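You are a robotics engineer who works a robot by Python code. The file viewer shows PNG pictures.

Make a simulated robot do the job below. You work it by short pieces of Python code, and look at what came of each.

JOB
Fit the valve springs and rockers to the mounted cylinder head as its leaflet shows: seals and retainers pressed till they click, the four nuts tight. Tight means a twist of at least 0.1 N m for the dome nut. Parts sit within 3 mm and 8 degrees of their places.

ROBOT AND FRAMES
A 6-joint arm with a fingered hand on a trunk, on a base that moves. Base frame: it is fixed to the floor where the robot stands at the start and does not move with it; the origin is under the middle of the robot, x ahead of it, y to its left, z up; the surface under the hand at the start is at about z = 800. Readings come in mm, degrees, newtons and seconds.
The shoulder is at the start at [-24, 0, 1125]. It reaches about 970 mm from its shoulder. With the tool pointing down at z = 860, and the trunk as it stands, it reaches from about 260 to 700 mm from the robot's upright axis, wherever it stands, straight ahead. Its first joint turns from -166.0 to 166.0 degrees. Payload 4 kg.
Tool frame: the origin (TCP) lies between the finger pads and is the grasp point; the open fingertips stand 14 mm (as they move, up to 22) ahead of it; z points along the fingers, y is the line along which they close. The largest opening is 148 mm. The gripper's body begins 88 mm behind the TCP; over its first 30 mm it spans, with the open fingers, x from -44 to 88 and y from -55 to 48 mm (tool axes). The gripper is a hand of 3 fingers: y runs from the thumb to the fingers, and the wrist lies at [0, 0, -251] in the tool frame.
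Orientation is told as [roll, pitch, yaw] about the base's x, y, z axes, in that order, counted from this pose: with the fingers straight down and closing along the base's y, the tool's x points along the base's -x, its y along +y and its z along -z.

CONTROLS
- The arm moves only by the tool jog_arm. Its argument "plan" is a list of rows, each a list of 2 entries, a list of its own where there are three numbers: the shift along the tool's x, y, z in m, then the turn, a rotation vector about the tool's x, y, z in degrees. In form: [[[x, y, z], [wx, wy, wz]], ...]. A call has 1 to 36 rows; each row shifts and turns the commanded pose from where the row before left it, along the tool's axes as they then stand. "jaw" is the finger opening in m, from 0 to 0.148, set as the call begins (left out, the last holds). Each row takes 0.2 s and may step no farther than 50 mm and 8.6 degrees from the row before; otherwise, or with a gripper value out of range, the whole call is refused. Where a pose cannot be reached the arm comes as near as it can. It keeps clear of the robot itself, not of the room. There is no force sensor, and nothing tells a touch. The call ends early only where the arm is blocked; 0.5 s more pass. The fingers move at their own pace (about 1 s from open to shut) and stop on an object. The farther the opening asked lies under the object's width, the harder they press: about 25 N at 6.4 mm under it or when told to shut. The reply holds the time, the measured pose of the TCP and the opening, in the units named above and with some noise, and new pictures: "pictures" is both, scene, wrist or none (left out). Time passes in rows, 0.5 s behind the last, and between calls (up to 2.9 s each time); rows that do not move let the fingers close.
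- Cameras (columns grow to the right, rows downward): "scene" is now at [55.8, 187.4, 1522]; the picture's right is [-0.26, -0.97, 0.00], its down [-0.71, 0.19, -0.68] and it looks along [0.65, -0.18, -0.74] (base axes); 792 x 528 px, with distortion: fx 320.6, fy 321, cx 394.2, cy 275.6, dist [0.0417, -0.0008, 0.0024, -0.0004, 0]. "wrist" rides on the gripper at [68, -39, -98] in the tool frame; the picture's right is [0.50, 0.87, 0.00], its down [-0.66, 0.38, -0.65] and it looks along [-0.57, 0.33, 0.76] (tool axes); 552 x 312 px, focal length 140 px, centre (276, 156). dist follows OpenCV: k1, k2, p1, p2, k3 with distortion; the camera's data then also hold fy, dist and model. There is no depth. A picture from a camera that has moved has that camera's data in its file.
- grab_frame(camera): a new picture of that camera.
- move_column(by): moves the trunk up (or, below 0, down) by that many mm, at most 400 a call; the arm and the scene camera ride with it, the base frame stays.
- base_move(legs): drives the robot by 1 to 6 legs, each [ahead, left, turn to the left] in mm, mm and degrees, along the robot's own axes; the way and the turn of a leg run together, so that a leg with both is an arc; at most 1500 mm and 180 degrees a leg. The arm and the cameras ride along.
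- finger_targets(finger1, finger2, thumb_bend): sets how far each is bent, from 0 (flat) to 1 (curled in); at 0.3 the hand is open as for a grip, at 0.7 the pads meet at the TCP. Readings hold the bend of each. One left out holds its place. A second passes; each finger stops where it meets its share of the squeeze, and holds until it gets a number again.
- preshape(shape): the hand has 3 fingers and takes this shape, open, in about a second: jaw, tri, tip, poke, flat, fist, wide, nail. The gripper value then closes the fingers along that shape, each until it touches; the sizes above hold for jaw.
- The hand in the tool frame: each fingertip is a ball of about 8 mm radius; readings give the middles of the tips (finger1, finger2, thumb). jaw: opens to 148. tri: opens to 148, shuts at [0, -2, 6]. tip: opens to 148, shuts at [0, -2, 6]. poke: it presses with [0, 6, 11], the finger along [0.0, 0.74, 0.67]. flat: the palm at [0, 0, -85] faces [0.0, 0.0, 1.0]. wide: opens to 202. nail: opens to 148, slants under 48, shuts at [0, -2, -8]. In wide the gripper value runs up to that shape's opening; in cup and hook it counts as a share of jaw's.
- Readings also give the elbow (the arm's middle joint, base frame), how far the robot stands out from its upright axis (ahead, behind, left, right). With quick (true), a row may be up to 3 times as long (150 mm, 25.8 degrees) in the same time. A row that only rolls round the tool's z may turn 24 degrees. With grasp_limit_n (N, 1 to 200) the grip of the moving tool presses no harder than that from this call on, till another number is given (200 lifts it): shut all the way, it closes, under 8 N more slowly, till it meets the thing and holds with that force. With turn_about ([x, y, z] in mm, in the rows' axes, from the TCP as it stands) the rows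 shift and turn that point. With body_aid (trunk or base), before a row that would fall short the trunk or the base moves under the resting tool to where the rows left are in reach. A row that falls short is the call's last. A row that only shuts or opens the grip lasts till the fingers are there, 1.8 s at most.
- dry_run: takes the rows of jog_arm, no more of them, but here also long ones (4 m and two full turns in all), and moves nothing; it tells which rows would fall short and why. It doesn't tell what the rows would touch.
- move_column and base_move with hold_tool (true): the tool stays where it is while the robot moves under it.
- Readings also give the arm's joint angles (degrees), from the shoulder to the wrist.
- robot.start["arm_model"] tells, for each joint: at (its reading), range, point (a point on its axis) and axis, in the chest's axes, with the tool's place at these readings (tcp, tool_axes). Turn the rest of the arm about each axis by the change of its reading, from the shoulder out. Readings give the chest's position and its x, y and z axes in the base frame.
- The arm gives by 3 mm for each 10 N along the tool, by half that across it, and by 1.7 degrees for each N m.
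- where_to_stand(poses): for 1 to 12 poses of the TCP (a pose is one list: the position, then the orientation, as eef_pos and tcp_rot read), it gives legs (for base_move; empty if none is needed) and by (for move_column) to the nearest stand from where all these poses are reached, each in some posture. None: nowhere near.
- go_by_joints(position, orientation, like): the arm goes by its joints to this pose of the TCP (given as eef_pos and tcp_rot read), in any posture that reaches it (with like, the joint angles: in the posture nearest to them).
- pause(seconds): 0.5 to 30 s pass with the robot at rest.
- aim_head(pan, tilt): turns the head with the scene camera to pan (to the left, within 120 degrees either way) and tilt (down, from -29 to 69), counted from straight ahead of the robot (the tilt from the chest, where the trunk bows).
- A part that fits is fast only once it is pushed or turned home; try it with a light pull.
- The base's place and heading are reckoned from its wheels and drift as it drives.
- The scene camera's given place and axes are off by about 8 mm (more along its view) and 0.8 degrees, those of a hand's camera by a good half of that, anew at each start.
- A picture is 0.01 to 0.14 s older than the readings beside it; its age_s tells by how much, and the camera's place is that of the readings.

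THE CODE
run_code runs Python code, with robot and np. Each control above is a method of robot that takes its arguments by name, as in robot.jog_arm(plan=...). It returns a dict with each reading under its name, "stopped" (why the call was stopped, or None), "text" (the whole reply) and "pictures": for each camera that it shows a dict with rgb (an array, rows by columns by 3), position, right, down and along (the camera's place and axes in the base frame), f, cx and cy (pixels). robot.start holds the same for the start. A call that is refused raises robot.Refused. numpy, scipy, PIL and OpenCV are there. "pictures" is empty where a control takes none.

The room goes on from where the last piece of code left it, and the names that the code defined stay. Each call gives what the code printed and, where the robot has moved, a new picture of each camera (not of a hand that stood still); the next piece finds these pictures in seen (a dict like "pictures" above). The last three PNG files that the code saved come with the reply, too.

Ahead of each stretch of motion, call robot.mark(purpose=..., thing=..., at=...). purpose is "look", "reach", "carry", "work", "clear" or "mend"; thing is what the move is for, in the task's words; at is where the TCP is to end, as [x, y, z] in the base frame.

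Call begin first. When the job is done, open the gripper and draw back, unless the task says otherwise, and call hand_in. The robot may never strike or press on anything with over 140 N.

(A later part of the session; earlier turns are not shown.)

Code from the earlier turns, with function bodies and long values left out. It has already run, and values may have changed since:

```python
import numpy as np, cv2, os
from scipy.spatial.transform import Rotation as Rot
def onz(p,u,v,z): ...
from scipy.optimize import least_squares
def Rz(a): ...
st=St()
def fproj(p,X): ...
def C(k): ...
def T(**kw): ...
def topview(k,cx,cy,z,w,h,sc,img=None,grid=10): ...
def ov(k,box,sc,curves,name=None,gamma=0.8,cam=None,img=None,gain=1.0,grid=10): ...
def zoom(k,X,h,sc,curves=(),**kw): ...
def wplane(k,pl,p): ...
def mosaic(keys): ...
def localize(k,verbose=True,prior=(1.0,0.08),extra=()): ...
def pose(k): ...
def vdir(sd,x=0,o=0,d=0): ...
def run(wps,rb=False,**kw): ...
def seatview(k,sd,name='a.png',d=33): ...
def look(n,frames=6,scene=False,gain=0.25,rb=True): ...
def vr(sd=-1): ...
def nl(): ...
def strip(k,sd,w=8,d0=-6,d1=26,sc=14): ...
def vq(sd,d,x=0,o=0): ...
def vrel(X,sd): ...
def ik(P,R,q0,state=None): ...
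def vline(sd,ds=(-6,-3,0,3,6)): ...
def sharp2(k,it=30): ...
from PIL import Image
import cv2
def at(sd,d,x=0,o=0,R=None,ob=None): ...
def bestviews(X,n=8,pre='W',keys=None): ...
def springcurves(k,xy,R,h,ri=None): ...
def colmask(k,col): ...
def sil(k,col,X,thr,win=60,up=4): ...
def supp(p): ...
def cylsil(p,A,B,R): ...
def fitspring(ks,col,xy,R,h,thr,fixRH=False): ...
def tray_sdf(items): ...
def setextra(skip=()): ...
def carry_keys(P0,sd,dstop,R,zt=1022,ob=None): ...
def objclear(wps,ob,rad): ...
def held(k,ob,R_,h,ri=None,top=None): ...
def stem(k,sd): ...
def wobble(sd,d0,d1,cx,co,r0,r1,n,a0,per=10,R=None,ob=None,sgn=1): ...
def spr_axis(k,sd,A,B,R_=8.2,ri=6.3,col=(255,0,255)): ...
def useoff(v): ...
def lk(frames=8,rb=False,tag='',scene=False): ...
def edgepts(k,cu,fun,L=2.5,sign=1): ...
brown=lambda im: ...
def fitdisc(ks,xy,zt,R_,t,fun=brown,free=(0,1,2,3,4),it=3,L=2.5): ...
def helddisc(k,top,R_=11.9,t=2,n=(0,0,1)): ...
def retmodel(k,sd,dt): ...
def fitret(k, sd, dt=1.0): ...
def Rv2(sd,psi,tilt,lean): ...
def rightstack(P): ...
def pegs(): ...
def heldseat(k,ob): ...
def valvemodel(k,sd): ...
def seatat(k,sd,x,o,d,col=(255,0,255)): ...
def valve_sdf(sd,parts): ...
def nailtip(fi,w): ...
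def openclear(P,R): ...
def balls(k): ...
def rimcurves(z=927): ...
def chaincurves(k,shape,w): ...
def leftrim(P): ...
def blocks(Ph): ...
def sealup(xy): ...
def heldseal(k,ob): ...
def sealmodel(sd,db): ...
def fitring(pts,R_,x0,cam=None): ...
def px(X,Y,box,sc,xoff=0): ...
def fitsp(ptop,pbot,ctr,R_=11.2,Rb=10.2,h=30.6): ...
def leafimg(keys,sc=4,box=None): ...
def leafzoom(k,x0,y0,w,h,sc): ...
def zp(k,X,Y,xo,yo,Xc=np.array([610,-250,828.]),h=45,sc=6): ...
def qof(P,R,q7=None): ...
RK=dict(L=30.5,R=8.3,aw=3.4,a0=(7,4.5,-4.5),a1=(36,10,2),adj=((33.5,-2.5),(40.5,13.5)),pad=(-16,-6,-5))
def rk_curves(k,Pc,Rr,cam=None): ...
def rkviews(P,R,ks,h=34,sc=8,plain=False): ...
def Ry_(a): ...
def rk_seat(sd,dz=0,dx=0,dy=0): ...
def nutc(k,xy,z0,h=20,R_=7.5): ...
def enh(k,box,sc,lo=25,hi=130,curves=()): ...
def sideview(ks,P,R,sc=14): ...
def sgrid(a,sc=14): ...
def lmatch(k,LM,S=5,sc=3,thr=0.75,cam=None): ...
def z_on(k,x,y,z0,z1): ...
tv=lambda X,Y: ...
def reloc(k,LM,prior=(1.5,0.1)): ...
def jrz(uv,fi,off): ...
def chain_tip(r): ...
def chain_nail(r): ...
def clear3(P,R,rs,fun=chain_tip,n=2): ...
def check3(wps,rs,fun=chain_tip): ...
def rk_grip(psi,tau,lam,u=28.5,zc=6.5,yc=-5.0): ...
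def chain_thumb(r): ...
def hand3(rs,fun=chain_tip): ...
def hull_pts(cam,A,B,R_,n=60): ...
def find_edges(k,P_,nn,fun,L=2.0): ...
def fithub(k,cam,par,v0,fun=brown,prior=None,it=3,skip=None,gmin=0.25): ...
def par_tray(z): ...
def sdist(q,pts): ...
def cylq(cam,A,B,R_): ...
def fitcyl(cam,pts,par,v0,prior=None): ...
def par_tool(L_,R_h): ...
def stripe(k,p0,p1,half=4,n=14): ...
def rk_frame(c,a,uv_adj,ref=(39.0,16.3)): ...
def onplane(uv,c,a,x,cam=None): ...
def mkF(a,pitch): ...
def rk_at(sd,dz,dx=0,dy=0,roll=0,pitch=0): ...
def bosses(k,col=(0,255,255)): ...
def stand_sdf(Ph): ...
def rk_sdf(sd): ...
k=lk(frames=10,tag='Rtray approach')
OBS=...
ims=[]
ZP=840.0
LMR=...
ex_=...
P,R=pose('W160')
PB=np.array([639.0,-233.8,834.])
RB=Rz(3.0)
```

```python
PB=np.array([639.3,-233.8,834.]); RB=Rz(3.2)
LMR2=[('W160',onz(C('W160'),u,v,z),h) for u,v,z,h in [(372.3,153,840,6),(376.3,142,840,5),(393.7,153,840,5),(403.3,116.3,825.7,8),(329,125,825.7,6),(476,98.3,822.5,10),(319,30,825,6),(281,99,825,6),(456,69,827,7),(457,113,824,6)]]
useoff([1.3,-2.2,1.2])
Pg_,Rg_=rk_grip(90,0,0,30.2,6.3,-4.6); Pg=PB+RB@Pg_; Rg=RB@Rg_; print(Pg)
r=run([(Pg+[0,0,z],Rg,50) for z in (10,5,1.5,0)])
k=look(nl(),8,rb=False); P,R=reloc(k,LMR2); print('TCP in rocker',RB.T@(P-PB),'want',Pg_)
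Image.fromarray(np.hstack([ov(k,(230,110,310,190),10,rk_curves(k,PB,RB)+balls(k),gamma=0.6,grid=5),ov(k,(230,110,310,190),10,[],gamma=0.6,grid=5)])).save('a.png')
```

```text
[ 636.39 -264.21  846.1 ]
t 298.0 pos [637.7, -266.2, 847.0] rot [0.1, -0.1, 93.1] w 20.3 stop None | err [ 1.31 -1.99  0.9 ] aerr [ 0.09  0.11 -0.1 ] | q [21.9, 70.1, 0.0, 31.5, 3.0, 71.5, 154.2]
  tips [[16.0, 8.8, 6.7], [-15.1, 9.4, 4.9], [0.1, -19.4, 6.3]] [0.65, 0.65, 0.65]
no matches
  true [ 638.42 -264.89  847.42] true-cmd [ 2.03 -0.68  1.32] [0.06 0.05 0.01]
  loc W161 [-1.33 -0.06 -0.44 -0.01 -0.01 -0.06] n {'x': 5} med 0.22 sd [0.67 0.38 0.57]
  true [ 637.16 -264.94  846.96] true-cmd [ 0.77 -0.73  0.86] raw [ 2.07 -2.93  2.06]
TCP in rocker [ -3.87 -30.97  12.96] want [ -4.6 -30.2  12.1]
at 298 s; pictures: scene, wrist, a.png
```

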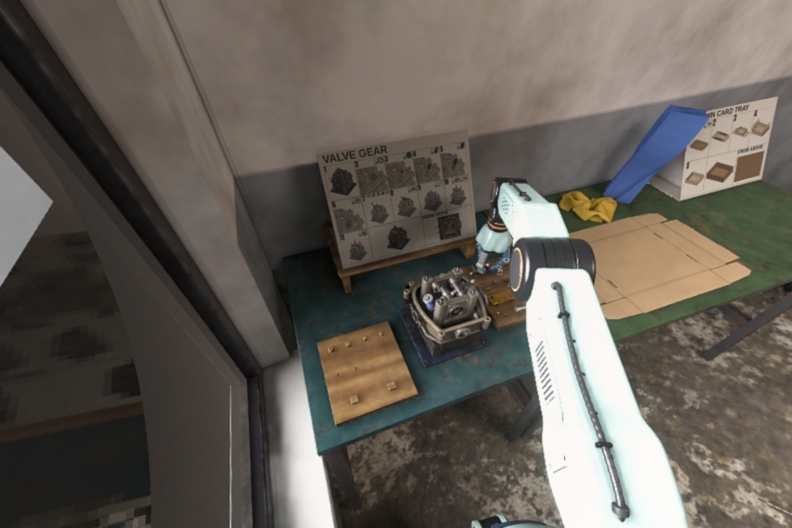

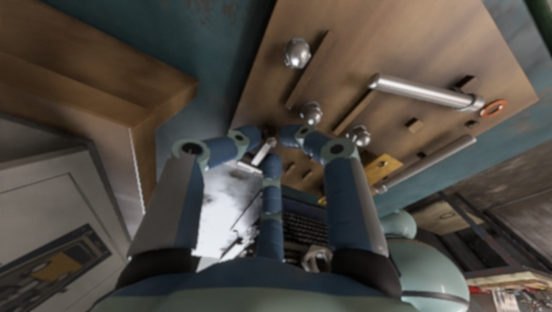

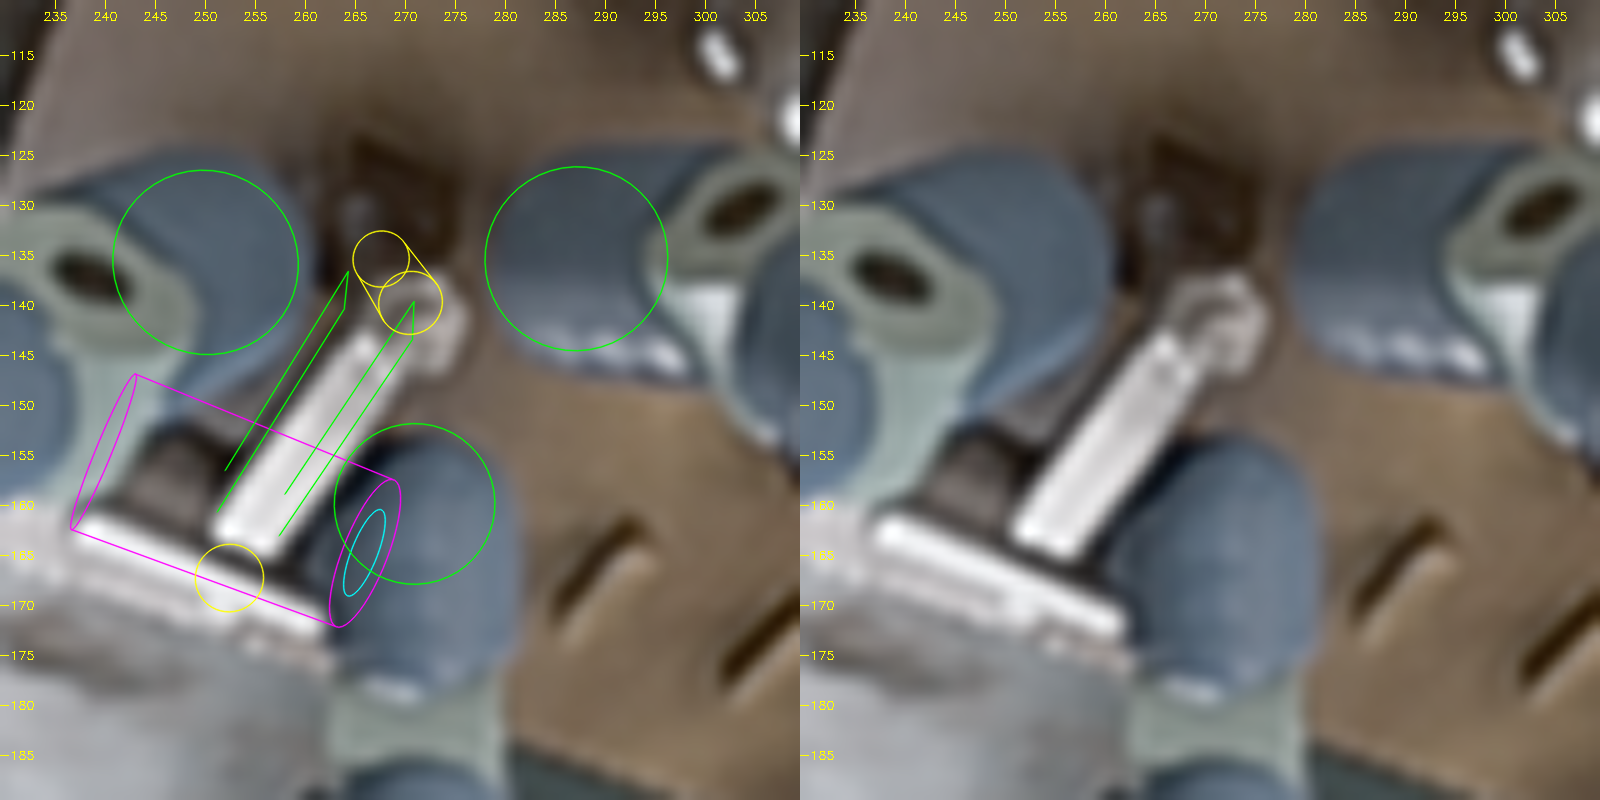

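```python
ka=k
P0=st.P.copy(); D=RB@[-0.7,1.2,0]
r=run([(P0,Rg,50),(P0+D*.5,Rg,50),(P0+D,Rg,50)],hold=2,jaw=0.0,grasp_limit_n=6)
k=look(nl(),8,rb=False); P,R=reloc(k,LMR2); print('TCP in rocker',RB.T@(P-PB))
Image.fromarray(np.hstack([ov(k,(230,110,310,190),10,rk_curves(k,PB,RB)+balls(k),gamma=0.6,grid=5),ov(k,(230,110,310,190),10,[],gamma=0.6,grid=5)])).save('a.png')
```

```text
t 299.8 pos [636.8, -263.8, 847.4] rot [0.0, 0.0, 93.1] w 8.9 stop None | err [ 1.17 -0.75  1.3 ] aerr [-0.   0.  -0.1] | q [21.8, 69.3, 0.0, 33.0, 3.0, 70.6, 154.3]
  tips [[8.9, 6.5, 4.9], [-7.8, 4.5, 4.2], [-0.5, -11.6, 5.9]] [0.69, 0.7, 0.68]
no matches
  true [ 638.24 -262.75  847.23] true-cmd [2.61 0.3  1.13] [-0.02  0.05 -0.09]
  loc W162 [-1.76 -0.5  -0.68 -0.02 -0.   -0.05] n {'x': 6} med 0.21 sd [0.5  0.34 0.46]
  true [ 636.55 -263.24  846.53] true-cmd [ 0.92 -0.19  0.43] raw [ 2.22 -2.39  1.63]
TCP in rocker [ -4.39 -29.24  12.53]
at 300 s; pictures: scene, wrist, a.png
```

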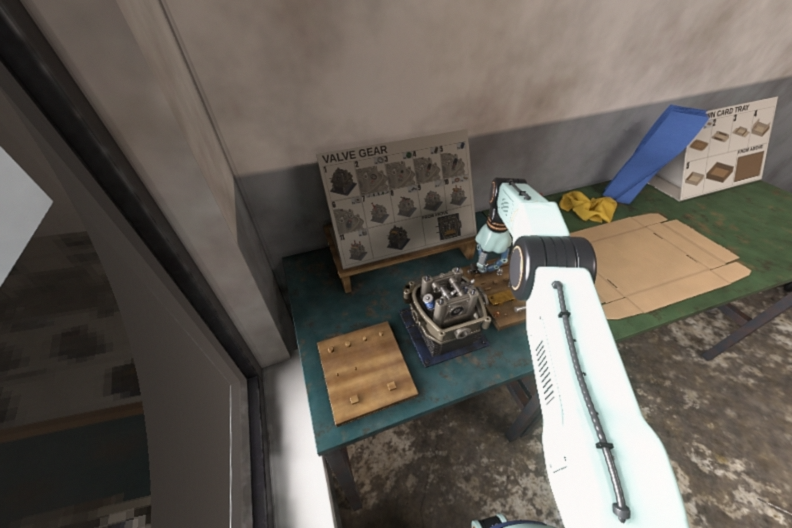

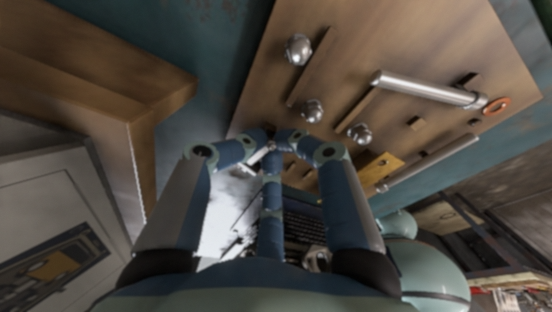

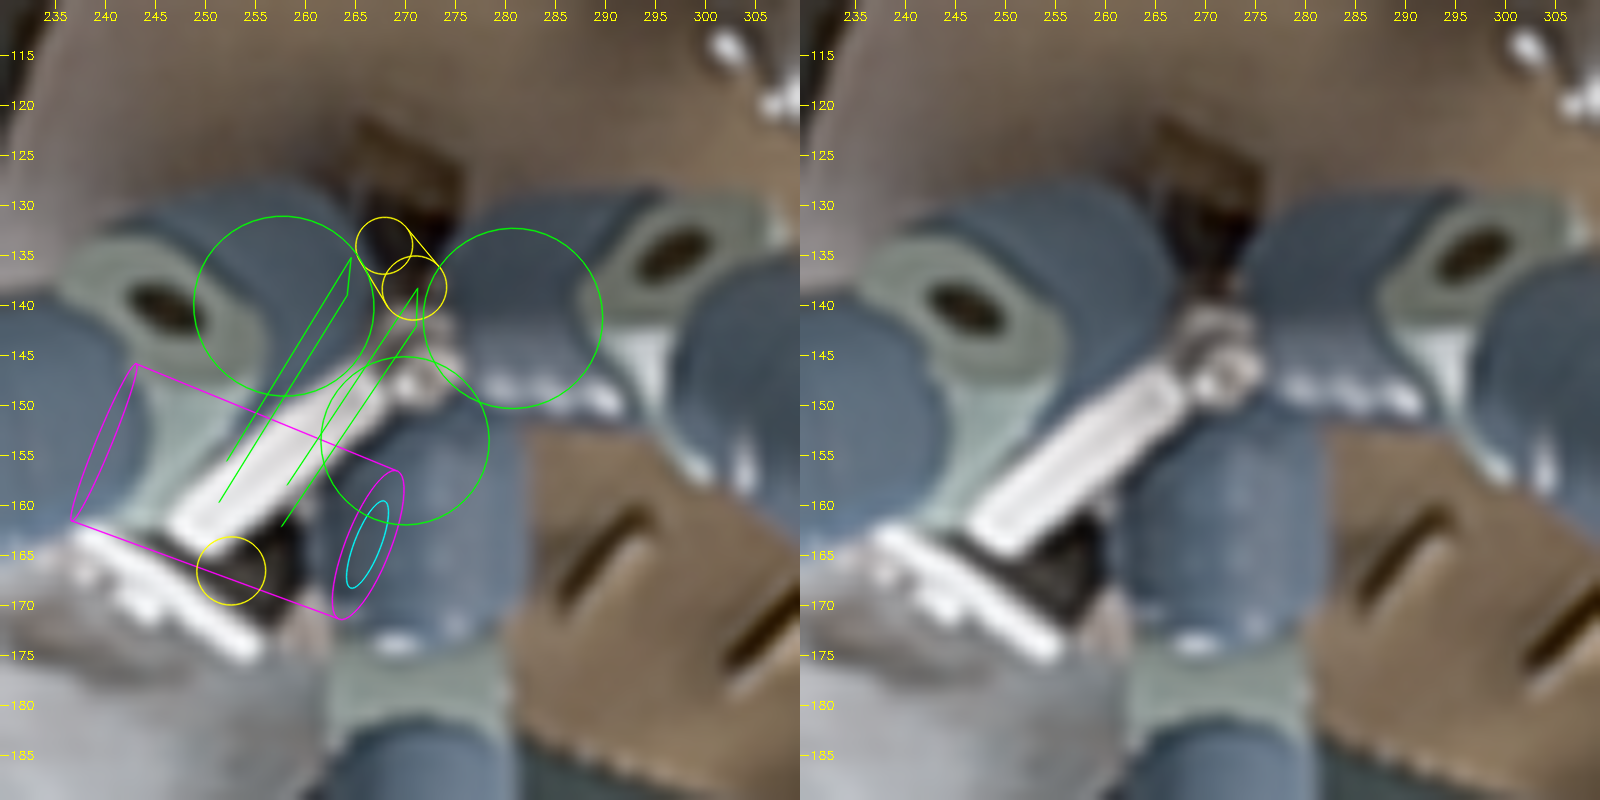

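```python
ft={'junc':(0,-5.3,8.2),'end':(0,-30.5,9.0),'adj':(0,-40.3,13.0),'s0':(14.5,1.5,8.5),'s1':(-14.5,1.5,8.5),'pad':(-5.5,17,-3)}
def fitpts(k,obs,P0,R0_,cam=None,w=None):
    cam=cam or C(k); X=np.array([ft[n] for n in obs]); U=np.array([obs[n] for n in obs])
    f=lambda v:np.r_[((fproj(cam,P0+v[:3]+X@(Rot.from_rotvec(np.radians(v[3:])).as_matrix()@R0_).T)-U)/0.5).ravel(),v[:3]/4,v[3:]/12]
    o=least_squares(f,np.zeros(6)); print(k,o.x.round(1),(o.fun[:-6]*.5).round(1)); return P0+o.x[:3],Rot.from_rotvec(np.radians(o.x[3:])).as_matrix()@R0_
fitpts('W160',dict(junc=(254.4,153.5),end=(264.8,133.5),adj=(268.7,130.5),s1=(260.5,161),pad=(254,161)),PB,RB)
fitpts('W161',dict(junc=(254,163.7),end=(267,144.7),adj=(271.5,141),s0=(238,162.5),s1=(261,172),pad=(251.7,170.3)),PB,RB)
Pn,Rn=fitpts('W162',dict(junc=(248.5,163.3),end=(266.3,148.3),adj=(272.2,147),s0=(238,162.7),s1=(254.3,174.3),pad=(244,170.3)),PB,RB)
P,R=pose('W162'); print('in tool: hub',R.T@(Pn-P),'arm mid',R.T@(Pn+Rn@[0,-28,5.7]-P),'adj',R.T@(Pn+Rn@[0,-37.5,6]-P))
Image.fromarray(np.hstack([ov(k,(225,120,295,190),12,rk_curves(k,Pn,Rn),gamma=0.5,grid=5),ov(k,(225,120,295,190),12,[],gamma=0.5,grid=5)])).save('a.png')
s_=look(nl(),16,scene=True,rb=False); sk='S'+s_[1:]
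Image.fromarray(np.hstack([zoom(sk,PB,22,18,rk_curves(sk,Pn,Rn),gamma=0.7),zoom('S156',PB,22,18,rk_curves('S156',PB,RB),gamma=0.7)])).save('b.png')
```

```text
W160 [-1.   1.3 -3.8 -0.3 13.3 -3.2] [-0.3 -2.  -0.2  1.8 -0.3 -0.9  1.7  1.2 -1.  -0.1]
W161 [-0.3  2.7 -0.7  2.6  0.5 -3. ] [-0.1 -0.8 -0.8  1.3  0.1 -0.4 -0.1 -0.7  2.1  0.3 -1.2  0.3]
W162 [  0.8  15.3  -8.4   6.2  -1.4 -15.5] [ 1.8  0.6 -0.7  1.9  0.3 -0.7 -2.4 -1.5  2.2 -0.7 -0.9  0.5]
in tool: hub [-44.46  -5.94  20.94] arm mid [-17.04   1.67  18.33] adj [-7.91  4.18 19.07]
no matches
  true [ 638.24 -262.75  847.23] true-cmd [2.61 0.3  1.13] [-0.02  0.05 -0.09]
at 300 s; pictures: a.png, b.png
```

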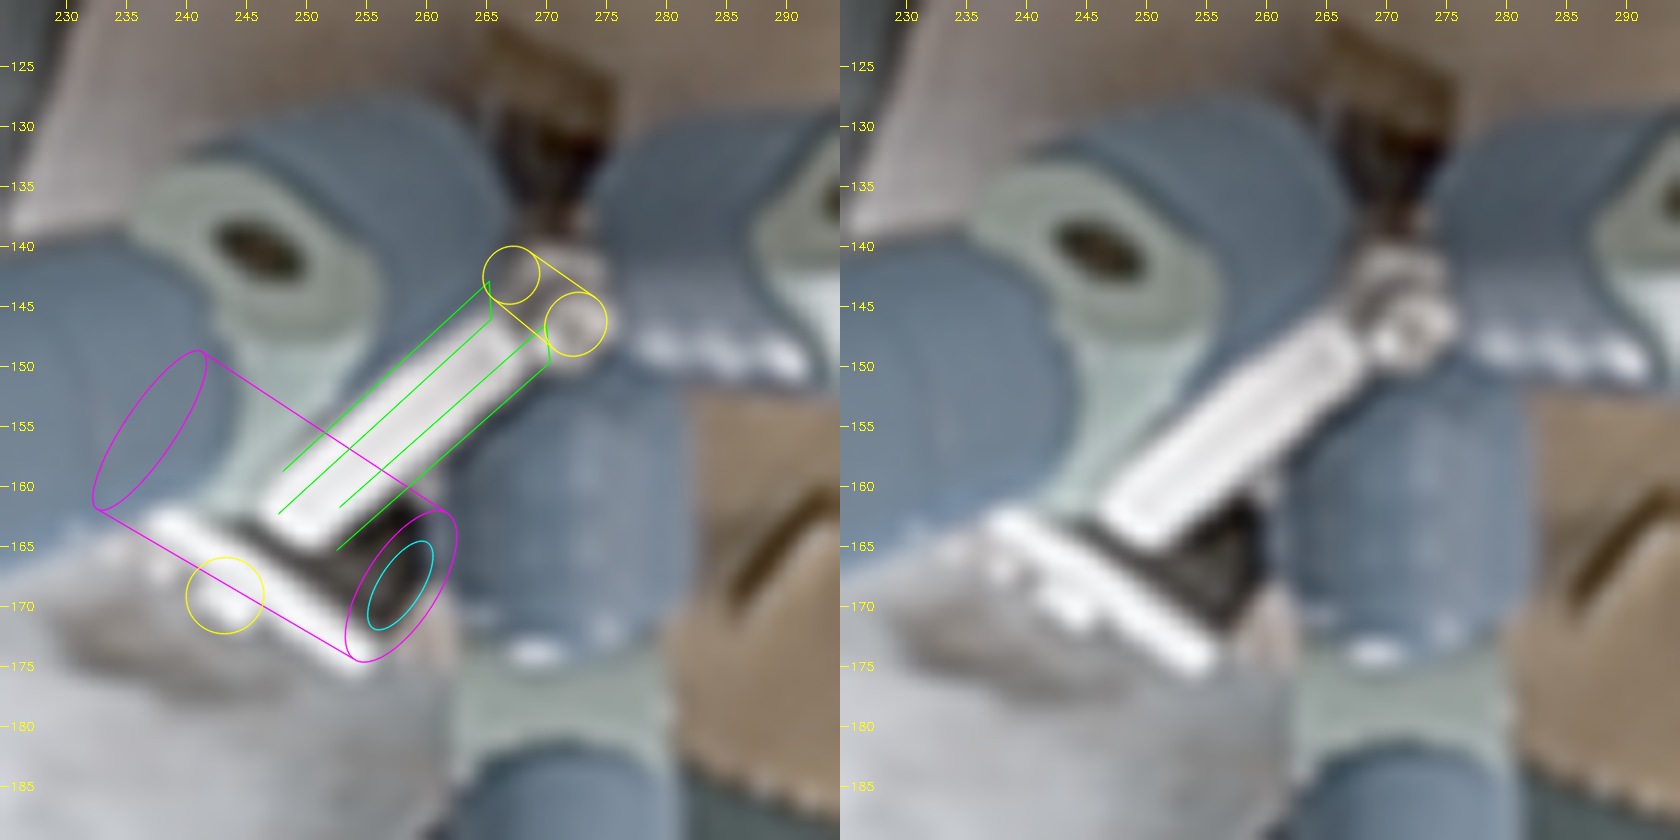

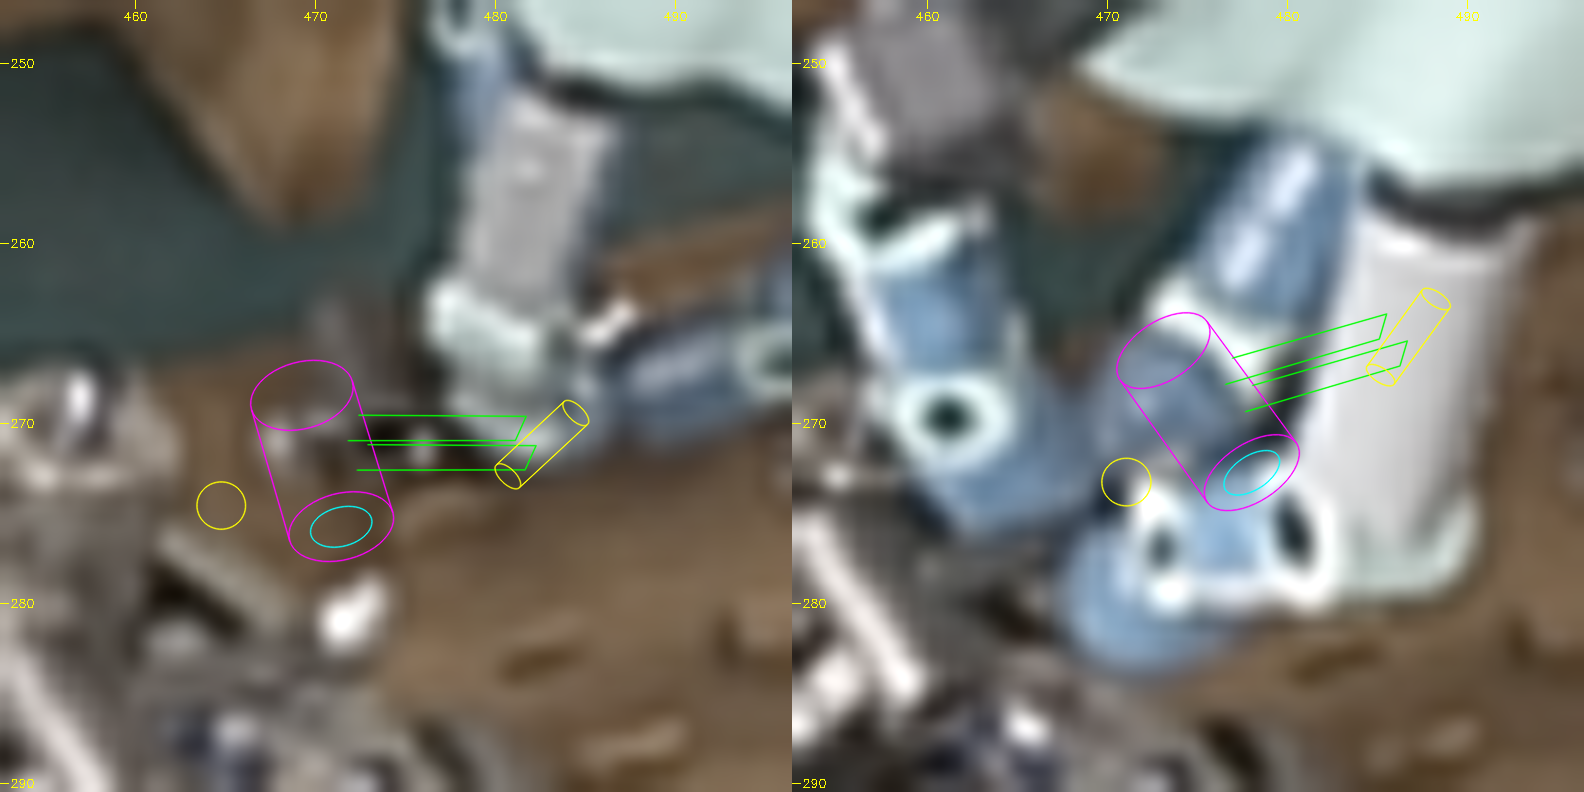

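```python
Pt,Rt=pose('W162')
def fit2(obs,P0,R0_,extra):
    cam=C('W162'); X=np.array([ft[n] for n in obs]); U=np.array([obs[n] for n in obs])
    def f(v):
        Rr=Rot.from_rotvec(np.radians(v[3:])).as_matrix()@R0_; Pp=P0+v[:3]
        return np.r_[((fproj(cam,Pp+X@Rr.T)-U)/0.8).ravel(),extra(Pp,Rr),v[3:]/15]
    o=least_squares(f,np.zeros(6)); print(o.x.round(1),o.fun.round(1)); return P0+o.x[:3],Rot.from_rotvec(np.radians(o.x[3:])).as_matrix()@R0_
ex=lambda Pp,Rr:np.r_[(fproj(C(sk),Pp+Rr@ft['pad'])[0]-[468,271.2])/0.5,(fproj(C(sk),Pp)[0]-[473.2,268])/0.7,((Rt.T@(Pp+Rr@[0,-37.3,6.5]-Pt))[:2]-[0.3,-0.2])/1.5]
Pn,Rn=fit2(dict(junc=(248.5,163.3),end=(266.3,148.3),adj=(272.2,147),s1=(254.3,174.3),pad=(244,170.3)),PB,RB,ex)
print('in tool: hub',Rt.T@(Pn-Pt),'arm mid',Rt.T@(Pn+Rn@[0,-28,5.7]-Pt),'adj',Rt.T@(Pn+Rn@[0,-37.5,6]-Pt))
Image.fromarray(np.hstack([ov(k,(225,120,295,190),12,rk_curves(k,Pn,Rn),gamma=0.5,grid=5),cv2.resize(zoom(sk,PB,22,18,rk_curves(sk,Pn,Rn),gamma=0.6),(840,840))])).save('a.png')
```

```text
[  3.8   5.7  -0.1   0.1  10.1 -16. ] [ 0.4 -0.4 -1.   1.8  0.  -1.3  0.9  0.7 -0.9 -0.7  0.1 -0.4  0.1  1.3  0.7  0.6  0.   0.7 -1.1]
in tool: hub [-34.78  -8.41  12.58] arm mid [-7.64 -1.76  6.61] adj [1.51 0.77 6.2 ]
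at 300 s; pictures: a.png
```

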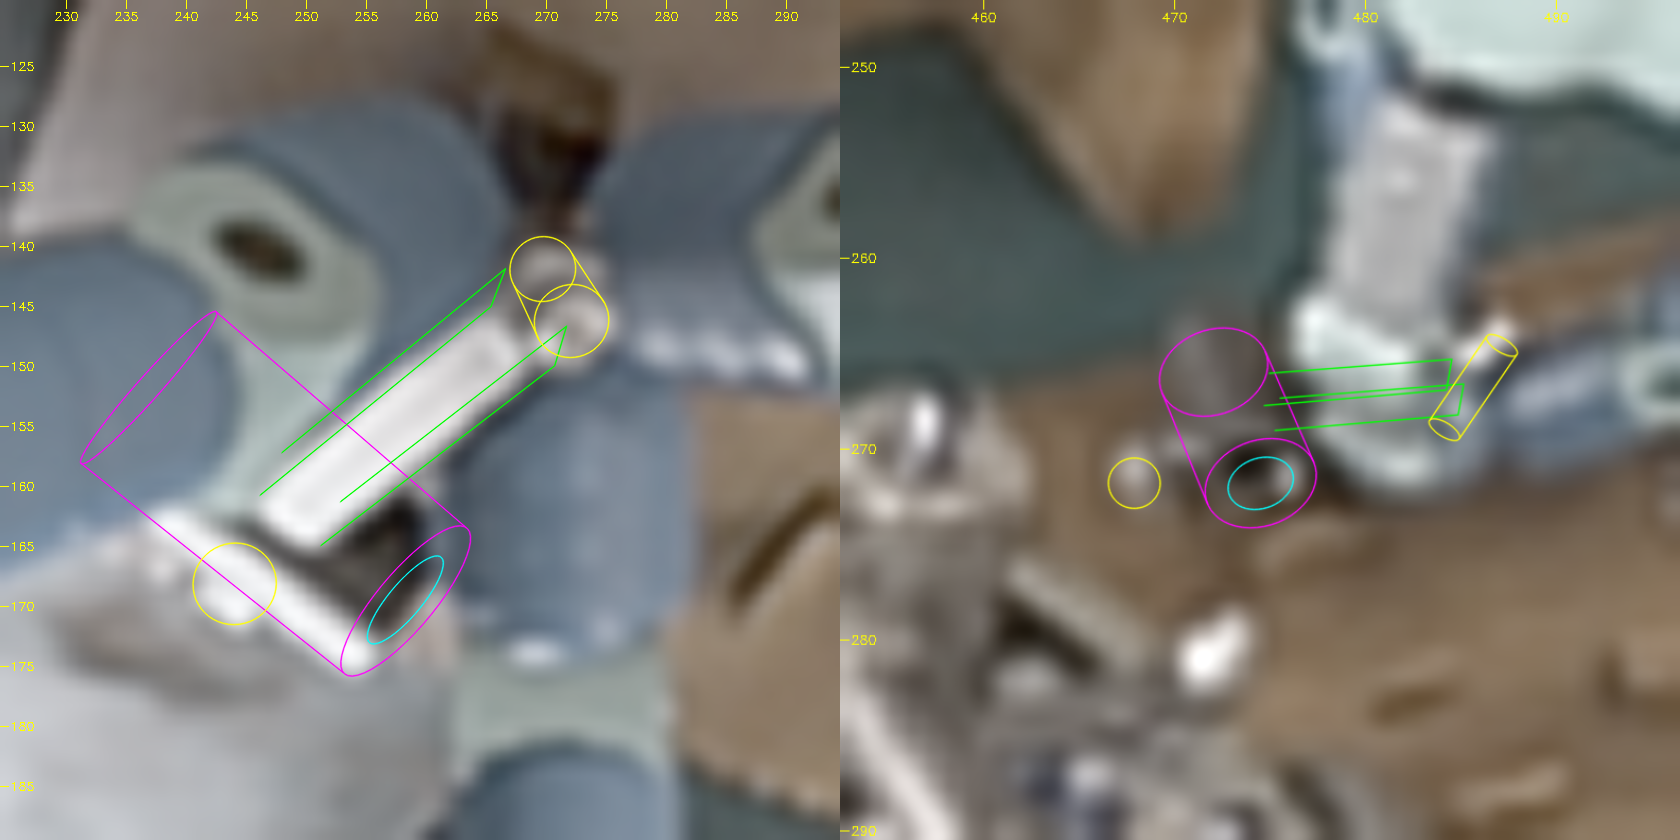

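```python
print('support base',RB.T@(onz(C('W160'),268.5,118.3,821.2)-PB), RB.T@(onz(C('W162'),271,123.5,821.2)-PB))
robot.mark(purpose='mend',thing='rocker',at=[float(v) for v in st.P+[2,-7,0]])
P0=st.P.copy(); tgt=PB+RB@[0,-37.8,0]; D=tgt-(Pt+Rt@[0.3,-0.2,0]); D[2]=0; print(D)
r=run([(P0+[0,0,1.0]+D*0.2,Rz(4)@Rg,50),(P0+[0,0,1.0]+D*0.6,Rz(9)@Rg,50),(P0+[0,0,0.5]+D,Rz(13)@Rg,50),(P0+[0,0,-1.5]+D,Rz(14)@Rg,50)])
k=look(nl(),8,scene=True,rb=False); P,R=reloc(k,LMR2); print('TCP in rocker',RB.T@(P-PB)); sk='S'+k[1:]
Image.fromarray(np.hstack([ov(k,(230,115,300,185),12,rk_curves(k,PB,RB),gamma=0.5,grid=5),cv2.resize(zoom(sk,PB,22,18,rk_curves(sk,PB,RB),gamma=0.6),(840,840))])).save('a.png')
```

```text
support base [  0.97 -39.68 -12.8 ] [  0.27 -39.69 -12.8 ]
[ 4.64 -8.01  0.  ]
t 300.9 pos [641.6, -270.8, 846.6] rot [-0.1, -0.2, 107.3] w 8.9 stop None | err [1.33 0.26 2.  ] aerr [ 0.22 -0.04  0.1 ] | q [22.2, 73.8, 0.0, 23.8, 3.1, 75.4, 139.8]
  tips [[10.6, 6.2, 5.6], [-8.7, 6.3, 4.9], [-0.5, -11.6, 5.9]] [0.68, 0.69, 0.68]
no matches
  true [ 643.48 -270.04  846.85] true-cmd [3.21 1.02 2.25] [ 0.08 -0.05  0.2 ]
  loc W164 [-0.56  0.38  0.45 -0.01  0.   -0.03] n {'x': 3} med 0.36 sd [1.04 0.48 0.77]
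  true [ 642.95 -269.64  847.29] true-cmd [2.68 1.42 2.69] raw [ 3.98 -0.78  3.89]
TCP in rocker [  1.64 -35.99  13.29]
at 301 s; pictures: scene, wrist, a.png
```

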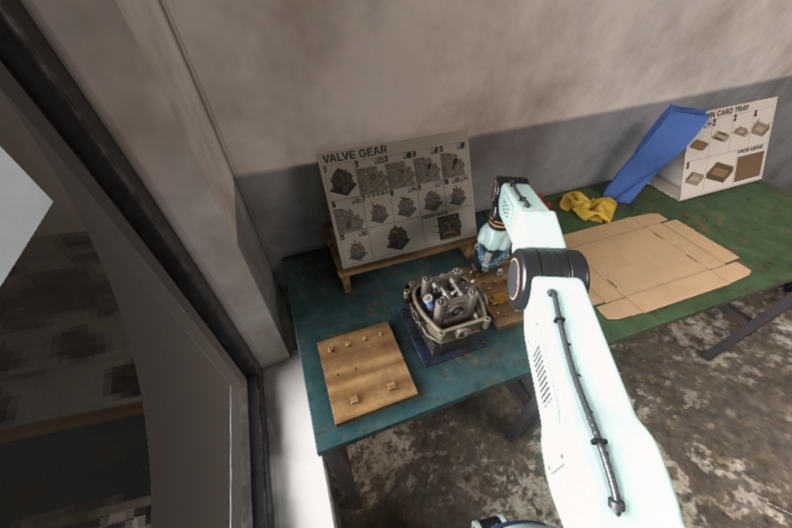

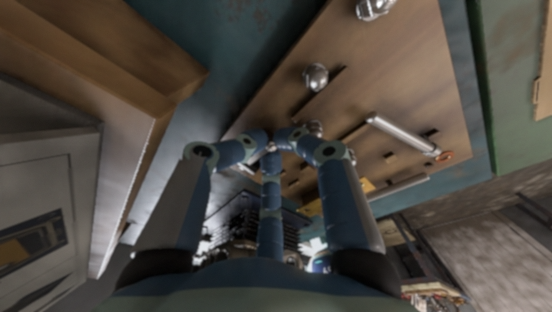

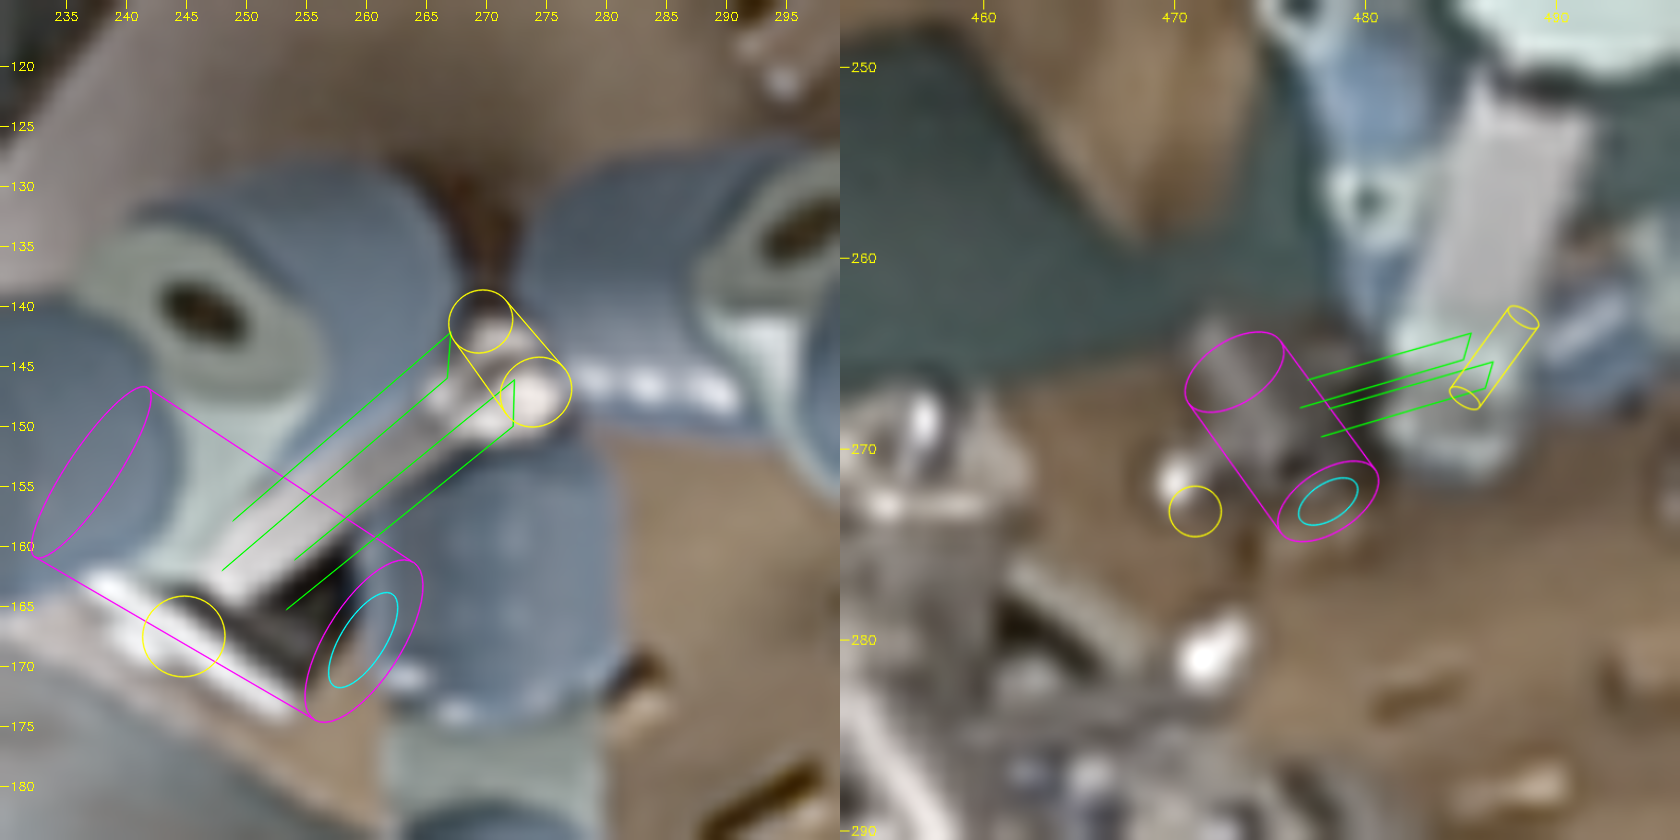

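```python
r=robot.finger_targets(finger1=0.675,finger2=0.68,thumb_bend=0.605); st.last=r; print(r['fingertips'],r['bend'])
k=look(nl(),8,scene=True,rb=False); P,R=reloc(k,LMR2); print('TCP in rocker',RB.T@(P-PB)); sk='S'+k[1:]
PB2=PB+[2.5,1.8,0]; RB2=Rz(0.5)
Image.fromarray(np.hstack([ov(k,(230,115,300,185),12,rk_curves(k,PB2,RB2),gamma=0.5,grid=5),cv2.resize(zoom(sk,PB,22,18,rk_curves(sk,PB2,RB2),gamma=0.6),(840,840))])).save('a.png')
```

```text
[[11.6, 6.7, 5.4], [-8.7, 4.8, 4.2], [0.7, -21.3, 6.7]] [0.67, 0.69, 0.63]
no matches
  true [ 642.9  -271.15  846.48] true-cmd [ 2.63 -0.1   1.88] [0.05 0.02 0.06]
  loc W165 [-0.19  0.9   0.15 -0.   -0.   -0.03] n {'x': 3} med 0.3 sd [0.99 0.48 0.73]
  true [ 642.74 -270.24  846.62] true-cmd [2.47 0.82 2.02] raw [ 3.77 -1.38  3.22]
TCP in rocker [  1.4  -36.57  12.62]
at 302 s; pictures: scene, wrist, a.png
```

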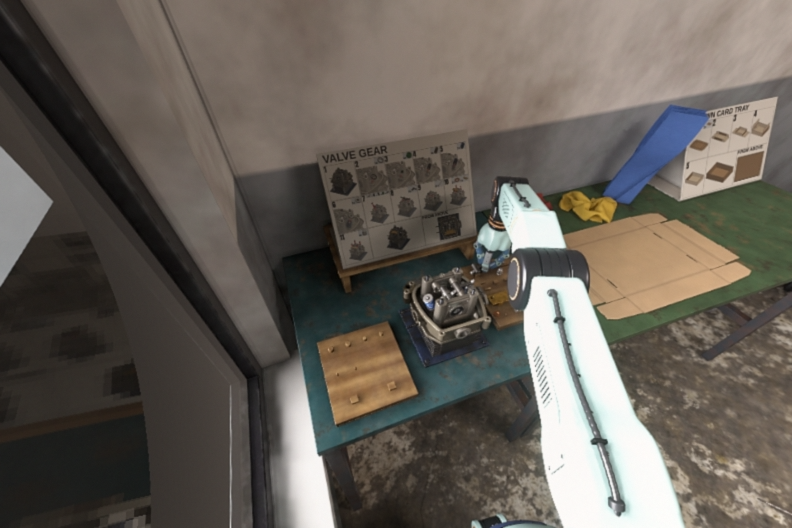

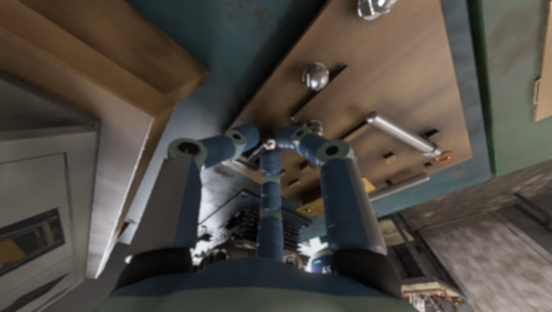

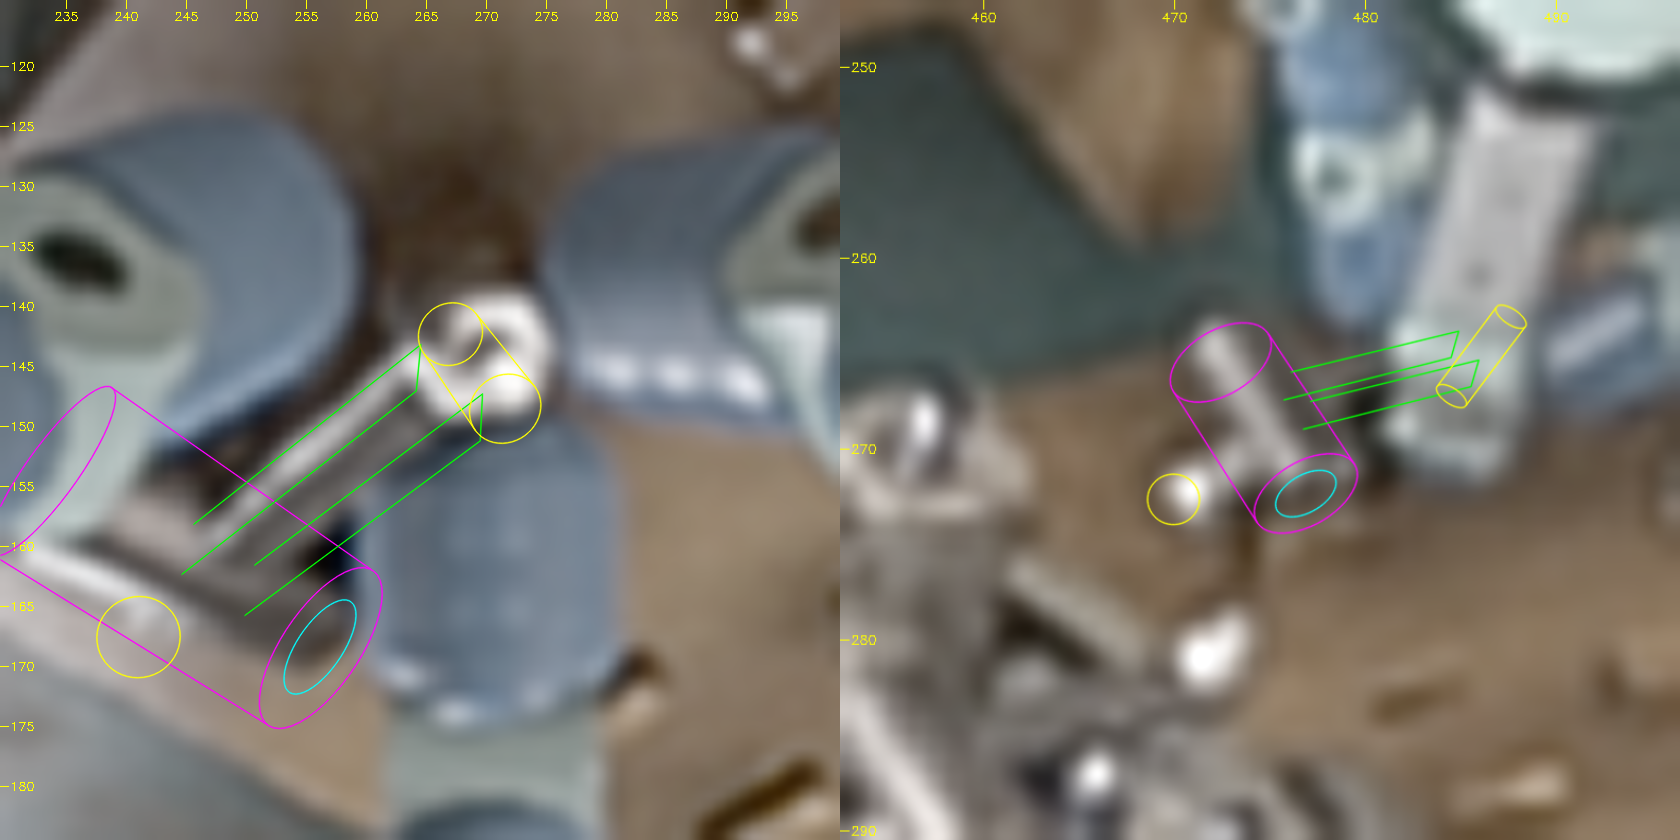

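```python
Image.fromarray(np.hstack([enh(k,(222,128,282,182),16,10,150),cv2.resize(enh(sk,(464,258,492,283),32,20,200),(968,864))])).save('a.png')
```

```text
at 302 s; pictures: a.png
```

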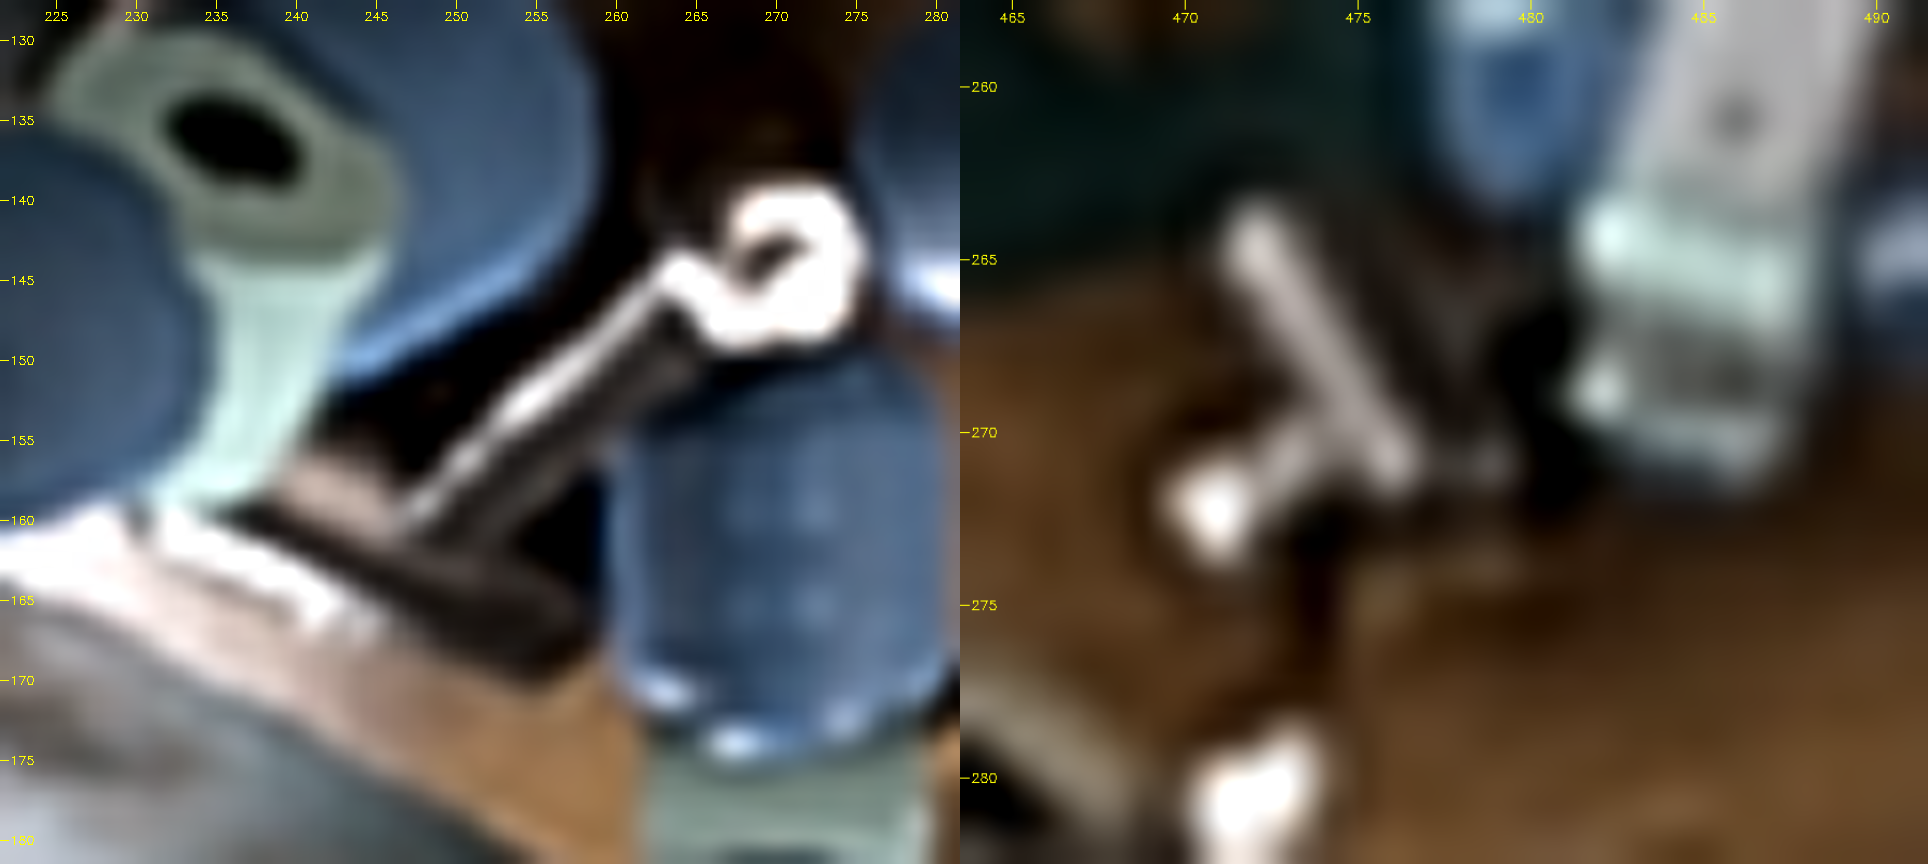

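```python
PA0=np.array([579.8,-238.0,834.]); RA0=Rz(3.4)
for z in (821.2,824,825.5): print(z,[(RA0.T@(onz(C('W160'),*p,z)-PA0)).round(1)[:2] for p in [(283.5,162),(290,153.5),(293,155.5),(299.5,168.5),(307,160),(309.5,162.3)]])
camW=C(k); camS=C(sk)
silp=np.array([(232,161.5),(238,164.5),(246,167.3),(254,170.3),(258,167.5)])
def f(v):
    Rr=Rot.from_rotvec(np.radians(v[3:])).as_matrix()@RB; Pp=PB+v[:3]; W=lambda x:Pp+Rr@np.array(x,float)
    o=[sdist(cylq(camW,W([-15.15,0,0]),W([15.15,0,0]),8.6),silp)/0.5]
    o.append((fproj(camW,W(ft['adj']))[0]-[271,145.5])/0.8); o.append((fproj(camW,W((0,-31,8.8)))[0]-[265,147])/1.0); o.append((fproj(camW,W((0,-5.3,7.8)))[0]-[249.3,161])/1.0)
    o.append((fproj(camS,W((-5.5,17,-4.5)))[0]-[470.9,272.3]-dS)/0.35); o.append((fproj(camS,W((14,3.5,7.5)))[0]-[472,264.3]-dS2[0])/0.35); o.append((fproj(camS,W((-14,3.5,7.5)))[0]-[476,270.8]-dS2[1])/0.35)
    o.append(v[3:]/20); return np.concatenate(o)
W0=lambda x:PB+RB@np.array(x,float)
a=enh('S150',(464,258,492,283),32,20,200)
dS=fproj(C('S150'),W0((-5.5,17,-4.5)))[0]-[471.2,273.0]; dS2=[fproj(C('S150'),W0((14,3.5,7.5)))[0]-[472,265.6],fproj(C('S150'),W0((-14,3.5,7.5)))[0]-[476,271.3]]; print(dS,dS2)
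o=least_squares(f,np.zeros(6)); print(o.x.round(1),o.fun.round(1)); v=o.x
Pn,Rn=PB+v[:3],Rot.from_rotvec(np.radians(v[3:])).as_matrix()@RB
Image.fromarray(np.hstack([enh(k,(222,128,282,182),16,10,150,rk_curves(k,Pn,Rn)),cv2.resize(a,(968,864))])).save('a.png')
```

```text
821.2 [array([14.5,  8.9]), array([14.6, -8. ]), array([ 9.4, -7. ]), array([-11.9,   9.4]), array([-11.6,  -9. ]), array([-17.1,  -7.1])]
824 [array([16. ,  6.7]), array([16.1, -9.9]), array([10.9, -8.9]), array([-9.9,  7.1]), array([ -9.6, -10.8]), array([-15.,  -9.])]
825.5 [array([16.7,  5.5]), array([ 16.8, -11. ]), array([11.7, -9.9]), array([-8.9,  5.9]), array([ -8.6, -11.8]), array([-13.9, -10. ])]
[-0.03 -0.06] [array([ 0.73, -0.82]), array([ 1.29, -0.24])]
[  5.3  -1.6  -0.3  -1.8 -10.4   1.5] [-0.4  0.9  0.4  0.2 -1.4  0.4 -0.6 -0.8  0.6 -1.2  0.3 -0.2 -0.9 -0.3 -0.  -0.8  0.4 -0.1 -0.5  0.1]
at 302 s; pictures: a.png
```

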